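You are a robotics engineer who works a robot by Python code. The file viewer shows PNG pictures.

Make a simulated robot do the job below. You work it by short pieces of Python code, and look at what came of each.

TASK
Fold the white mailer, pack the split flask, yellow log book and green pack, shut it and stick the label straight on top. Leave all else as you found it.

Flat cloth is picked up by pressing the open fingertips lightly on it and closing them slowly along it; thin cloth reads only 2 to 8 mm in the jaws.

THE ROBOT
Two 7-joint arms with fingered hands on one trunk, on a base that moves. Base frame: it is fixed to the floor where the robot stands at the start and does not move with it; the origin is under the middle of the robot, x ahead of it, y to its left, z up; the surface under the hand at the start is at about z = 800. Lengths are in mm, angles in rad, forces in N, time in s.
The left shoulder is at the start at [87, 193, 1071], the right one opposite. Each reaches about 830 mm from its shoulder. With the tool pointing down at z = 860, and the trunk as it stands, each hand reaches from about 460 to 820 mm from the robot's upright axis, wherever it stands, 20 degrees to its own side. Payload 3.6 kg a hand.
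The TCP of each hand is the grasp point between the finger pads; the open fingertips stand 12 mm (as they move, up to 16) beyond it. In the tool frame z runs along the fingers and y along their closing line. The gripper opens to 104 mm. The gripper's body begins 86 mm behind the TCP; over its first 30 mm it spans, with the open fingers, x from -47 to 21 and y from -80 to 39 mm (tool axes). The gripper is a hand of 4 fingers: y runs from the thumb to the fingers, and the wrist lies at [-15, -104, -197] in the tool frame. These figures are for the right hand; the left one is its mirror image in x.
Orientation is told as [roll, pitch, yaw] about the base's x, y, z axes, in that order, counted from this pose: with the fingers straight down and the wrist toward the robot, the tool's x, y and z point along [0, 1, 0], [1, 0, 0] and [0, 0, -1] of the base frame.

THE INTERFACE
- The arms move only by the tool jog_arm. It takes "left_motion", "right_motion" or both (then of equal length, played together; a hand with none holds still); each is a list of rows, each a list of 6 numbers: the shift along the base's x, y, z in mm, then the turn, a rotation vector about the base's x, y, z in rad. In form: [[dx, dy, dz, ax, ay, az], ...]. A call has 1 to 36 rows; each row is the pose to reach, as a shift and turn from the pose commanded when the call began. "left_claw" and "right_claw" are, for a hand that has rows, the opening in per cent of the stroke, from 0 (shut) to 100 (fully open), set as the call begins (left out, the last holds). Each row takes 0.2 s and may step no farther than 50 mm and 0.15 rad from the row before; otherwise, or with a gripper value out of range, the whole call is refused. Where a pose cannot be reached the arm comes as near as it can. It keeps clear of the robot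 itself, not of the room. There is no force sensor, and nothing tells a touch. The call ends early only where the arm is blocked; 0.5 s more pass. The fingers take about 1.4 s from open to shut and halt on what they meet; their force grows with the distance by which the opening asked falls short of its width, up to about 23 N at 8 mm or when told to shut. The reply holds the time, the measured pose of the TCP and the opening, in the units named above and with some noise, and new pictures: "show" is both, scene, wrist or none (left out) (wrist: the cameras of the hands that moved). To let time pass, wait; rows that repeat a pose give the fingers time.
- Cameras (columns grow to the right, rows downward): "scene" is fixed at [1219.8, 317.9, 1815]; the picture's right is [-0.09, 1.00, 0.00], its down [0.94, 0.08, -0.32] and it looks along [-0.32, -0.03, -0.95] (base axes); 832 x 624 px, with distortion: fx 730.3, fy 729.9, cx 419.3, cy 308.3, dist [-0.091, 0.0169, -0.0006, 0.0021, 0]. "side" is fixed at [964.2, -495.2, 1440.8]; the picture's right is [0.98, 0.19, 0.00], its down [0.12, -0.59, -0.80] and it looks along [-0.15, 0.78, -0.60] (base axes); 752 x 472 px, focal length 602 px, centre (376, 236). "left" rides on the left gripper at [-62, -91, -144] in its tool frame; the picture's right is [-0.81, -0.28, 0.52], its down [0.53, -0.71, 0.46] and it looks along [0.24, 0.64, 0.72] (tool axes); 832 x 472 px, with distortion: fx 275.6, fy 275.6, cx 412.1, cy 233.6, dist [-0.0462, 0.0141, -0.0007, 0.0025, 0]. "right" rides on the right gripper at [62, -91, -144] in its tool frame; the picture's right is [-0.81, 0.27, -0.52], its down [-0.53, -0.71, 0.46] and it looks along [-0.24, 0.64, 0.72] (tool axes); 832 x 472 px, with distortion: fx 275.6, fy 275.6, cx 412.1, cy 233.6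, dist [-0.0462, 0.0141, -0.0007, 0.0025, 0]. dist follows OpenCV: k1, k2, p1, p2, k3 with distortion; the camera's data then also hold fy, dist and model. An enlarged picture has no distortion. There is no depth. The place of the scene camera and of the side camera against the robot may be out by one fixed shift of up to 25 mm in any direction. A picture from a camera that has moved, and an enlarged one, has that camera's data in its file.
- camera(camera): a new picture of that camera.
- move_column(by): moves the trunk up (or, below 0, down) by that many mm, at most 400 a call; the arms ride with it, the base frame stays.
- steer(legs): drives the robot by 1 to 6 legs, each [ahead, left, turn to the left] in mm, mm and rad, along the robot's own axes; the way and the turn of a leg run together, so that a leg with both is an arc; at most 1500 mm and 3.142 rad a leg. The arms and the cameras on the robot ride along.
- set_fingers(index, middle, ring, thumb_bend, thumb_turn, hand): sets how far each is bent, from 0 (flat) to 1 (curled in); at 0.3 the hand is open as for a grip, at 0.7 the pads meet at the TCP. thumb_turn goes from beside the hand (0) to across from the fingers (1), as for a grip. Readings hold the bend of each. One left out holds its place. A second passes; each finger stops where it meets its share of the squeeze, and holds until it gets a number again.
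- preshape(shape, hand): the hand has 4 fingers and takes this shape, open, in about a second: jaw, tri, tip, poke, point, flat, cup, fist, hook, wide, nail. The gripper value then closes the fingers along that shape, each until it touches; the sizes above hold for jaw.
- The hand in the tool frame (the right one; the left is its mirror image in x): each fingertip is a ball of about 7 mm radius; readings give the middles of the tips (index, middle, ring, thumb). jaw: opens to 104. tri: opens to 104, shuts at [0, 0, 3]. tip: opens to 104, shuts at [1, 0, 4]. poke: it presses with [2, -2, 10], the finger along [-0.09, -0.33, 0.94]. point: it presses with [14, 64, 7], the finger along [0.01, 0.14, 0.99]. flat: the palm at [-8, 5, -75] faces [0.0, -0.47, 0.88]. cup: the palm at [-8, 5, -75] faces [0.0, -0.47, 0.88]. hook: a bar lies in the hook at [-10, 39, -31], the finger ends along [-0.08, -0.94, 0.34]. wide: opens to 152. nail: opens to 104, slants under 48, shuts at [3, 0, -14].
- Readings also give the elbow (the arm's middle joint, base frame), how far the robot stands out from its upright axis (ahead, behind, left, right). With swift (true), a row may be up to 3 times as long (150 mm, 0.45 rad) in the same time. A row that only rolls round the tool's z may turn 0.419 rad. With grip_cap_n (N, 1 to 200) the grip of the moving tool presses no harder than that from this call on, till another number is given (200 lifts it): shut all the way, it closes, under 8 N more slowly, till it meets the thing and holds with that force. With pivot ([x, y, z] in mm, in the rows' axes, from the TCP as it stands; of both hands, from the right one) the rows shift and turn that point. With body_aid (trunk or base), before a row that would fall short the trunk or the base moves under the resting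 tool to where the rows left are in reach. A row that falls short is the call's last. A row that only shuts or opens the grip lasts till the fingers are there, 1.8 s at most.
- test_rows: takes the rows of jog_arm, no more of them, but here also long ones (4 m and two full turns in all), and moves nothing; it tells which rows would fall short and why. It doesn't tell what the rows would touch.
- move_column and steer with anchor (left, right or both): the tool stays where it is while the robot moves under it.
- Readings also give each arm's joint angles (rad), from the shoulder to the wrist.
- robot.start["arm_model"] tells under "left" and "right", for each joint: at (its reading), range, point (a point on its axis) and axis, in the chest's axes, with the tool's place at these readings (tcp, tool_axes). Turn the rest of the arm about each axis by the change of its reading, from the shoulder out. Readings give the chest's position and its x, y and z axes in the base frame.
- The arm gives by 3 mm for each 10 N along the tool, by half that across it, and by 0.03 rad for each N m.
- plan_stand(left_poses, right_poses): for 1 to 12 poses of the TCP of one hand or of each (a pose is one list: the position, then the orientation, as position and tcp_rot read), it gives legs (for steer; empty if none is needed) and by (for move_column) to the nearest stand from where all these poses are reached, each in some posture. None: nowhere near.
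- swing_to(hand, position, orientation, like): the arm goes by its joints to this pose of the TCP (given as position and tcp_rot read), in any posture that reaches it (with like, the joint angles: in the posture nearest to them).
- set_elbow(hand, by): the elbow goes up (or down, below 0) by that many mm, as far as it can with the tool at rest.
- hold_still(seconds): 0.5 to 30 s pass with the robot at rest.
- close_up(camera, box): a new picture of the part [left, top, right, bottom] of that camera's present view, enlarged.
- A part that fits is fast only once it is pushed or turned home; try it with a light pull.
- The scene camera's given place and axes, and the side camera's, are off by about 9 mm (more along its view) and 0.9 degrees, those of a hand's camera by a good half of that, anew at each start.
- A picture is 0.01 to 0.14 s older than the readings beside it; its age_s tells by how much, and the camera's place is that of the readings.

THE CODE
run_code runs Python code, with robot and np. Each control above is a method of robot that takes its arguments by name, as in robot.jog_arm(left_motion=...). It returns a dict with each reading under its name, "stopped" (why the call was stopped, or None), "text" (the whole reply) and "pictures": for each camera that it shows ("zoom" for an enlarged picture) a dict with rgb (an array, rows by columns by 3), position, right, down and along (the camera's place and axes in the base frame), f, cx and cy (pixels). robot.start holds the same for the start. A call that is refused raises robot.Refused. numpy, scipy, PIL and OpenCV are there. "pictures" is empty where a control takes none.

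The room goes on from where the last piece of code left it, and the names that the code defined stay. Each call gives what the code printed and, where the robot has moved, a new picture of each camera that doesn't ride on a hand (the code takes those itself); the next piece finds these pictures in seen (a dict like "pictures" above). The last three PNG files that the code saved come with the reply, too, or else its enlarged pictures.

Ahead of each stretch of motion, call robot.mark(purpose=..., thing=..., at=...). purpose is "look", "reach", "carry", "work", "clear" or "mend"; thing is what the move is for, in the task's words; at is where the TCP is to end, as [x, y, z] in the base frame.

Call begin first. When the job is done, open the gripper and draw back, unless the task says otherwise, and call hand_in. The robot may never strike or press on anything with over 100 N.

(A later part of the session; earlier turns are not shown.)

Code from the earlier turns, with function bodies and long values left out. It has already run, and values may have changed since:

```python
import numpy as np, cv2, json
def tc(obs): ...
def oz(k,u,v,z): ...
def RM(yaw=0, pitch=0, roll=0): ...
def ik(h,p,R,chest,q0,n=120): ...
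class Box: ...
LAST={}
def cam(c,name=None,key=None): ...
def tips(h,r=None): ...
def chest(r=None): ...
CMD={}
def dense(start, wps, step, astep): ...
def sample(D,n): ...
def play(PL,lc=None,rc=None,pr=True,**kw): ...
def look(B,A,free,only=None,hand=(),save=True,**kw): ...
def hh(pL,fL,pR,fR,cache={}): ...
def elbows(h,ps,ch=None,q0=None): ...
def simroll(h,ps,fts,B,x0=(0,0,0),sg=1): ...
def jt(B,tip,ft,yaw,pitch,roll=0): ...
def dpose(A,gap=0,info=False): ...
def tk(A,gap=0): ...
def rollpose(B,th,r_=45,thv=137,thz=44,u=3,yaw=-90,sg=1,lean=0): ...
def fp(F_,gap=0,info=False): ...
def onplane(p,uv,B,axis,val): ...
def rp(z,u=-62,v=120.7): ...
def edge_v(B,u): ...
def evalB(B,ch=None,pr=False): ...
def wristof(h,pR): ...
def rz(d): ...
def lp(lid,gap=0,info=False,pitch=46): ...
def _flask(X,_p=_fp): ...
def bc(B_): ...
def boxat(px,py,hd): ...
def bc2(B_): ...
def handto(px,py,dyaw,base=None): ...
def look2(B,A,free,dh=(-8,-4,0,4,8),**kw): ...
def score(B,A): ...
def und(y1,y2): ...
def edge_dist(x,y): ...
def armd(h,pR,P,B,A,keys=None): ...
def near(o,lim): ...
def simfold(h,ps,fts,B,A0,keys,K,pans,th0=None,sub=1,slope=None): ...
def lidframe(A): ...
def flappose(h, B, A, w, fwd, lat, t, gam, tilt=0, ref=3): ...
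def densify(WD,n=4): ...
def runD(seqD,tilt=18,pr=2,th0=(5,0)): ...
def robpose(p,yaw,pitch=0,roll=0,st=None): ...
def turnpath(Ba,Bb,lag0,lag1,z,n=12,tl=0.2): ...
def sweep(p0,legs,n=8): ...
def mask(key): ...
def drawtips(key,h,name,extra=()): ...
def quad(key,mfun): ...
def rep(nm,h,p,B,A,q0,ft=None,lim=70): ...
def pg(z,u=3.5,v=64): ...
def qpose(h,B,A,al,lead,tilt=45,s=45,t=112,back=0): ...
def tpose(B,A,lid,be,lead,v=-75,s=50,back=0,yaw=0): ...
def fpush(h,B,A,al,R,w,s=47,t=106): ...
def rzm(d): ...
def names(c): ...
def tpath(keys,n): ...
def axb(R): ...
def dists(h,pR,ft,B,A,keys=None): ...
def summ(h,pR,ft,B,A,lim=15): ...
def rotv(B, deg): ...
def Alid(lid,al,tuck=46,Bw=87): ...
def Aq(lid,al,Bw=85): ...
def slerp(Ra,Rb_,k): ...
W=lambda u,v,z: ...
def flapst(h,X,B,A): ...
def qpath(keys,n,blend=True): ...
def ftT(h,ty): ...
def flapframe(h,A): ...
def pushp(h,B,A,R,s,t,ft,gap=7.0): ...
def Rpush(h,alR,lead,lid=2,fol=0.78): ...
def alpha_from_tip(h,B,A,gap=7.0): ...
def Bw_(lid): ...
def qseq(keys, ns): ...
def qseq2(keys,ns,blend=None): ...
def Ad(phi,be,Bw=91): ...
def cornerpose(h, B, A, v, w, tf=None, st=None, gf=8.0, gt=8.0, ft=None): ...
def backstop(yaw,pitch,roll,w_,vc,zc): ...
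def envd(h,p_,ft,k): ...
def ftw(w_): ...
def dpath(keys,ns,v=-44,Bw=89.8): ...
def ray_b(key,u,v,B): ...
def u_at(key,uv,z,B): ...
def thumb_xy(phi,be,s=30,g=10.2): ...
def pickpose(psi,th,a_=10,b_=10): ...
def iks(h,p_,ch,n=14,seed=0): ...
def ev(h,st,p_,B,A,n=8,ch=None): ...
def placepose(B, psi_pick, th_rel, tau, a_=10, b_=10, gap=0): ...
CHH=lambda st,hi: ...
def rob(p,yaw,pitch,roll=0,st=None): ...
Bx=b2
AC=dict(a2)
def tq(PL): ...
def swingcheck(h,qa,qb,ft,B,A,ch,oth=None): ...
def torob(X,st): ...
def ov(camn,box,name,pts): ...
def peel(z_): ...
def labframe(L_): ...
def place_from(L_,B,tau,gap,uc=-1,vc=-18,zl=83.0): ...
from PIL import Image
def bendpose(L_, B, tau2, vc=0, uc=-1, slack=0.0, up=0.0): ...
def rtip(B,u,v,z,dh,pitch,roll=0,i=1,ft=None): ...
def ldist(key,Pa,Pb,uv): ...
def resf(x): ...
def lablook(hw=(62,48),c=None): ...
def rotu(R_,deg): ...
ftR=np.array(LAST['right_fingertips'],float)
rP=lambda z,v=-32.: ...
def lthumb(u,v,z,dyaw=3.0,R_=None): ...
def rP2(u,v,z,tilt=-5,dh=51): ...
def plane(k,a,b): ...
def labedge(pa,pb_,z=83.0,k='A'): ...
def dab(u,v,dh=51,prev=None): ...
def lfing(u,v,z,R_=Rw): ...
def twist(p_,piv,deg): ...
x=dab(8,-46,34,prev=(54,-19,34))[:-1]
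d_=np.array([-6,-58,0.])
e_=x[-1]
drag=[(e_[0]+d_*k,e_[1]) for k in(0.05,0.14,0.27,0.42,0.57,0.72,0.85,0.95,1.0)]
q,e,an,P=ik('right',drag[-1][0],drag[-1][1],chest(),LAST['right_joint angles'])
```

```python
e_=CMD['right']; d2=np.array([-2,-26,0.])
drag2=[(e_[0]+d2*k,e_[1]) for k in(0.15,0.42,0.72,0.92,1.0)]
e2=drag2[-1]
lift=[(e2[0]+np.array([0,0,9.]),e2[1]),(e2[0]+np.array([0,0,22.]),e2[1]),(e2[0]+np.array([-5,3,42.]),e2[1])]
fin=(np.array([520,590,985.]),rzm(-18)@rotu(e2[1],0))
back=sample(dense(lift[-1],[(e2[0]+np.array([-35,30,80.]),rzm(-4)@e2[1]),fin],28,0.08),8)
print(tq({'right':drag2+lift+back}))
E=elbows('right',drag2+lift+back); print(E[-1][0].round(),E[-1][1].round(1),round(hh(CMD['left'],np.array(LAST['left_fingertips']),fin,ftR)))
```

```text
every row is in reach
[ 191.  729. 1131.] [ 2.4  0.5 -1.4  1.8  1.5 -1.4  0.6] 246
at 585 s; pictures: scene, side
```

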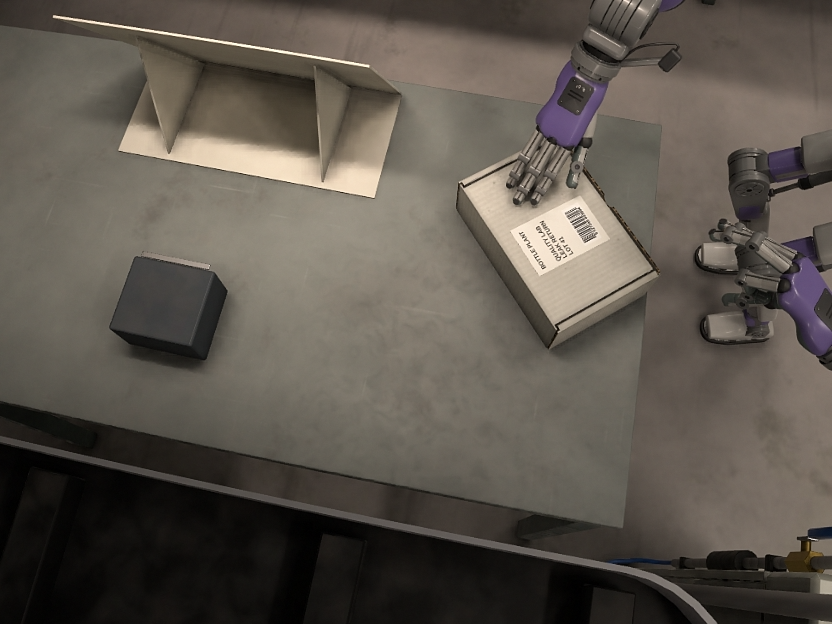

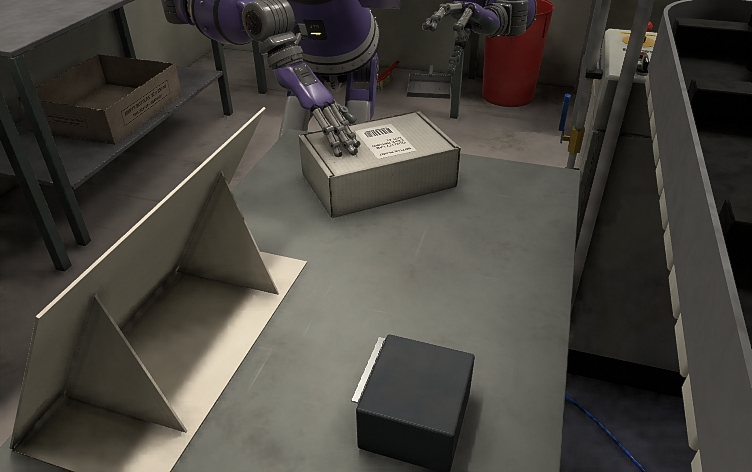

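```python
cam('side',key='S')
print('other table legs',[oz('S',u,v,0).round() for u,v in((263,143),(63,268),(229,117))])
fin=(np.array([505,600,960.]),RM(Bx.hd+14,18,0))
back=sample(dense(lift[-1],[(e2[0]+np.array([-40,32,72.]),slerp(e2[1],fin[1],0.25)),fin],28,0.08),8)
t_=tq({'right':drag2+lift+back}); print(t_)
E=elbows('right',drag2+lift+back); print([e[0].round().tolist() for e in E[-8::2]],E[-1][1].round(1))
Bn=Box(Bx.o[0]-25,Bx.o[1]-63,Bx.hd+6,Bx.o[2])
print([summ('right',p_,ftR,Bn,AC,15) for p_ in lift[1:]+back])
```

```text
other table legs [array([ -75., 1987.,    0.]), array([-476.,  949.,    0.]), array([-347., 2227.,    0.])]
every row is in reach
[[318.0, 698.0, 1089.0], [247.0, 705.0, 1093.0], [184.0, 726.0, 1088.0], [131.0, 756.0, 1080.0]] [ 2.2  0.8 -1.4  2.2  1.  -1.   0.9]
['lid:index_tip 5; lid:middle3 13', '', '', '', '', '', '', '', '', '']
at 587 s; pictures: scene, side
```

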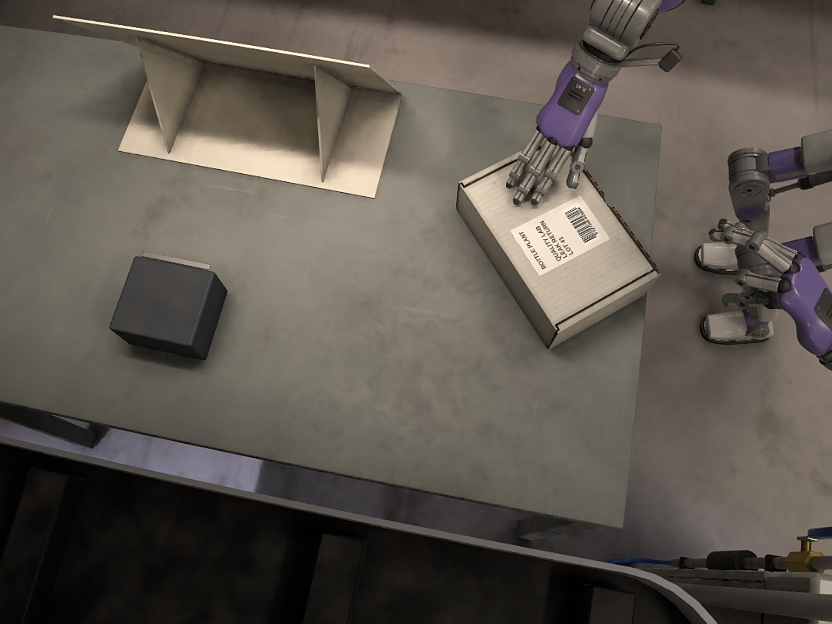

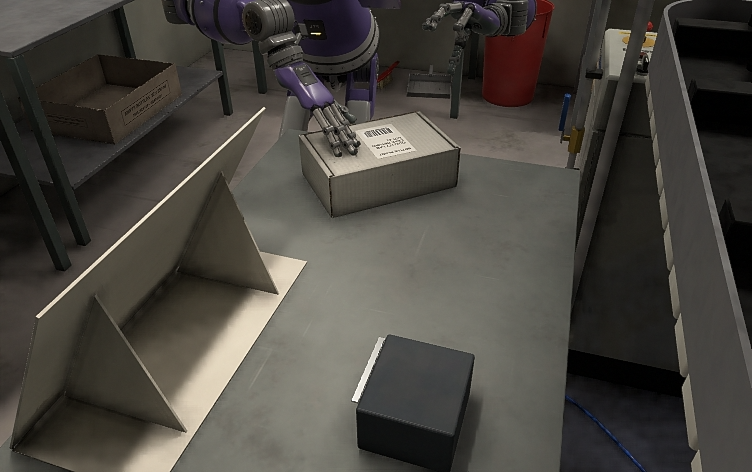

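```python
robot.mark(purpose='carry',thing='white mailer',at=e2[0].round().tolist())
r=play({'right':drag2})
robot.mark(purpose='clear',thing='white mailer',at=fin[0].round().tolist())
r=play({'right':lift+back},rc=100)
lablook(hw=(110,78),c=Bx.w(0,0,55)+np.array([-22,-66,0]))
cam('left','c.png','left')
```

```text
t 588.8 rows 5
  right [653.3 465.7 877.9] err [ 2.1 -1.9  5.5] [-1.4 -1.5  0.2] w 39.9 bend [0.0, 0.0, 0.07, 0.7, 0.0] q [2.16, -0.03, -1.46, 0.9, 1.5, -1.07, -0.17] el [361.5, 696.0, 1063.2]
t 591.5 rows 11
  right [505.  599.  956.9] err [ 0.  -1.  -3.1] [-0.  -0.2 -0.1] w 0.1 bend [0.01, 0.01, 0.01, 0.7, 0.0] q [2.2, 0.84, -1.41, 2.24, 1.0, -0.99, 0.88] el [107.7, 771.6, 1074.6]
scene {'nr': [615.0, 241.0], 'fr': [418.0, 322.0], 'fl': [486.0, 448.0], 'nl': [686.0, 364.0]}
side {'nr': [348.0, 116.0], 'fr': [402.0, 199.0], 'fl': [521.0, 180.0], 'nl': [460.0, 100.0]}
at 592 s; pictures: scene, side, a.png, b.png, c.png
```

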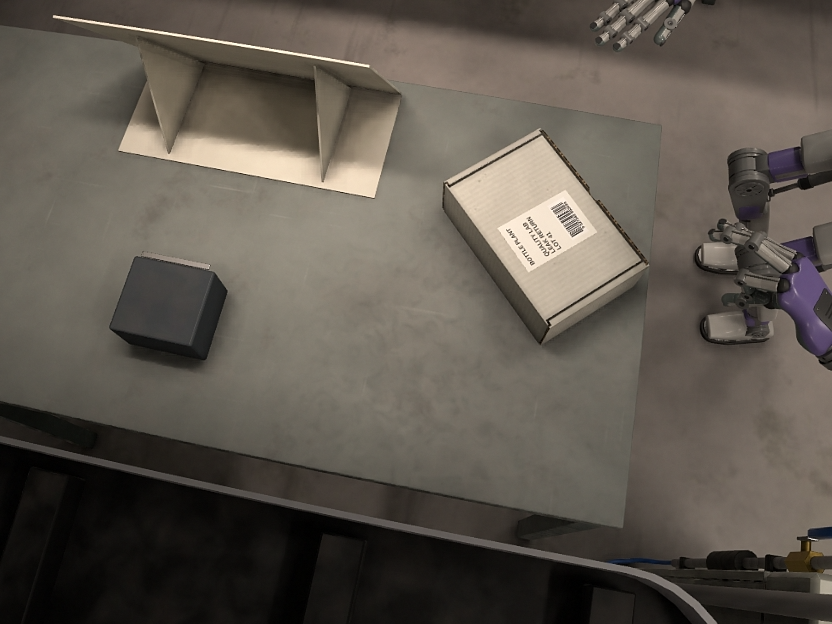

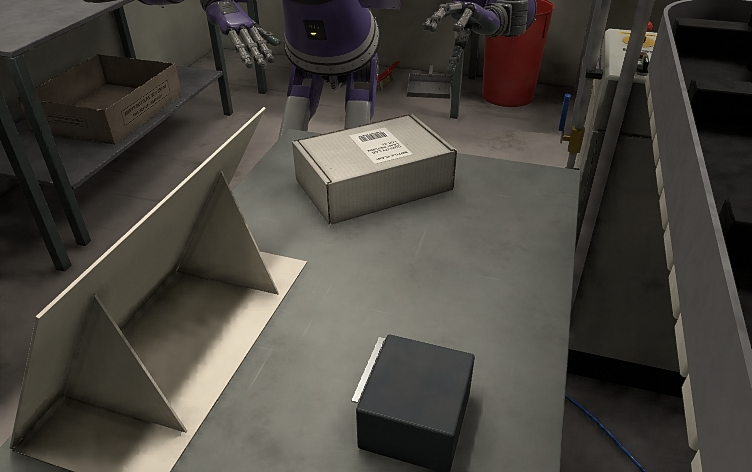

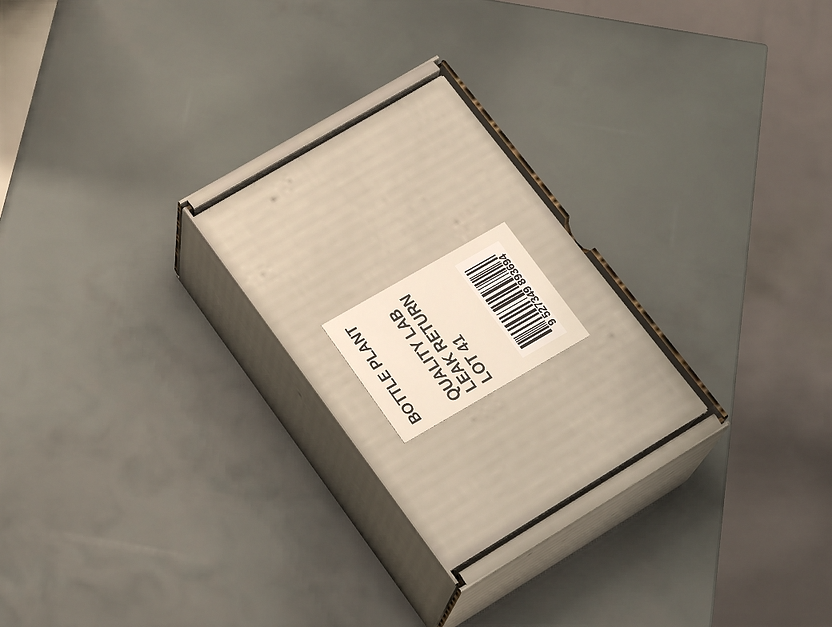

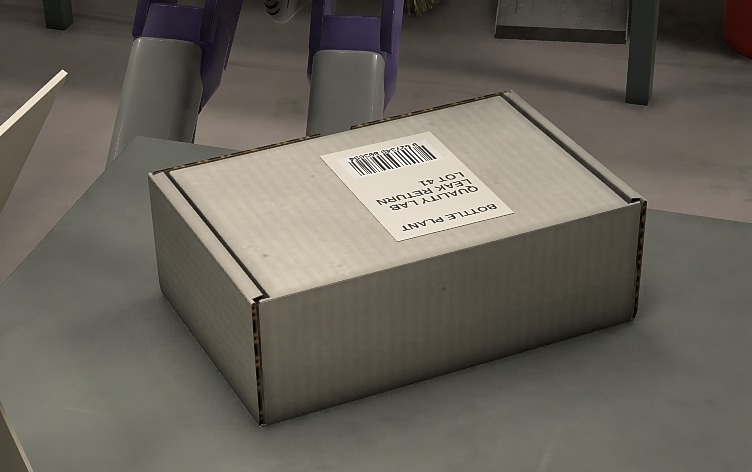

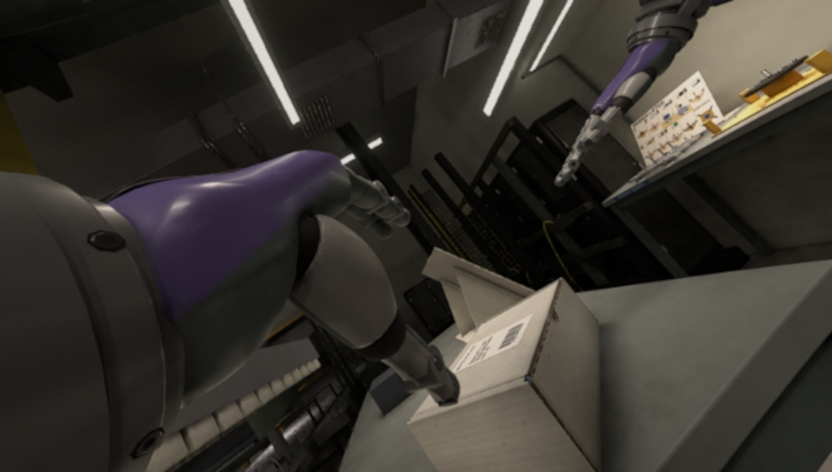

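```python
P_={}
for nm,o in {'lab nr':[('A',503,222),('B',320,156)],'lab fr':[('A',322,326),('B',397,241)],'lab fl':[('A',405,443),('B',514,212)],'lab nl':[('A',589,334),('B',429,131)],
             'lid FR':[('A',443,76),('B',172,172)],'lid BR':[('A',196,218),('B',270,297)],'lid FL':[('A',707,411),('B',501,96)],'box FL':[('A',729,423),('B',511,91)]}.items():
    X,e=tc(o); P_[nm]=X; print(nm,X.round(1),np.round(e,1))
ang=lambda a,b: np.degrees(np.arctan2(*(P_[b]-P_[a])[[1,0]]))
print('label long edges',ang('lab nr','lab fr').round(1),ang('lab nl','lab fl').round(1),'lid side',ang('lid FR','lid BR').round(1),'| short',ang('lab nr','lab nl').round(1),ang('lab fr','lab fl').round(1),'lid front',ang('lid FR','lid FL').round(1))
X=P_['box FL']; print('corner inside bench edge by',round(667-0.106*(X[0]-546)-X[1],1))
print(r['text'][:1500])
s0=robot.start['pictures']
if 'scene' in s0: Image.fromarray(s0['scene']['rgb']).save('start.png')
```

```text
lab nr [725.5 497.6 886.5] [0.2 0.2]
lab fr [791.8 406.8 885.2] [0. 0.]
lab fl [853.  451.2 885.9] [0.2 0.2]
lab nl [785.9 542.5 886.6] [0.2 0.2]
lid FR [640.1 464.2 885. ] [0.5 0.5]
lid BR [734.  338.3 883. ] [0.2 0.2]
lid FL [823.1 602.1 885.6] [0.3 0.3]
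box FL [828.1 613.5 884.2] [0.3 0.3]
label long edges -53.9 -53.7 lid side -53.3 | short 36.6 36.0 lid front 37.0
corner inside bench edge by 23.6
time: 591.5
left_position: [874.0, 672.6, 999.6]
left_tcp_rot: [0.213, -1.022, -2.314]
left_gripper_width: 97.3
left_shape: tri
left_bend: [0.31, 0.3, 0.95, 0.33, 0.98]
left_fingertips: [[-8.4, 58.2, 3.2], [8.5, 59.3, 4.1], [26.0, -7.0, -55.8], [-0.7, -59.9, 2.8]]
left_joint angles: [-0.408, 1.019, 1.094, 2.096, -0.276, 0.572, 1.573]
left_elbow: [973.1, 1136.7, 977.6]
right_position: [505.0, 599.0, 956.9]
right_tcp_rot: [0.002, -0.316, -0.831]
right_gripper_width: 0.1
right_shape: flat
right_bend: [0.01, 0.01, 0.01, 0.7, 0.0]
right_fingertips: [[10.7, 92.8, -21.1], [-10.7, 103.4, -15.9], [-31.7, 94.3, -20.2], [41.5, 55.5, -47.3]]
right_joint angles: [2.196, 0.836, -1.412, 2.244, 1.005, -0.99, 0.876]
right_elbow: [107.7, 771.6, 1074.6]
right joints allow a turn about the tool's z of: [2.094, -3.665]
trunk travel left (down, up): [-293.0, 243.0]
robot x, y, heading: [502.9, 1102.8, -1.542]
stands out: [597.0, 286.0, 558.0, 471.0]
chest position: [505.8, 1029.4, 1075.0]
chest axes: [[0.0225, -0.8222, -0.5687], [0.9996, 0.0273, 0.0], [0.0156, -0.5685, 0.8225]]
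at 592 s; pictures: start.png
```

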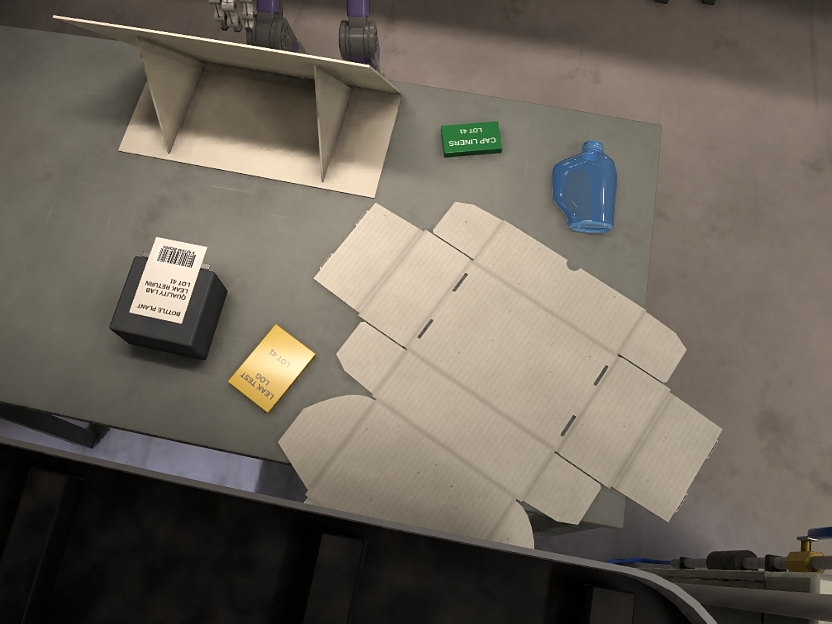

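Request:
hand_in()

```text
Handed in.
```

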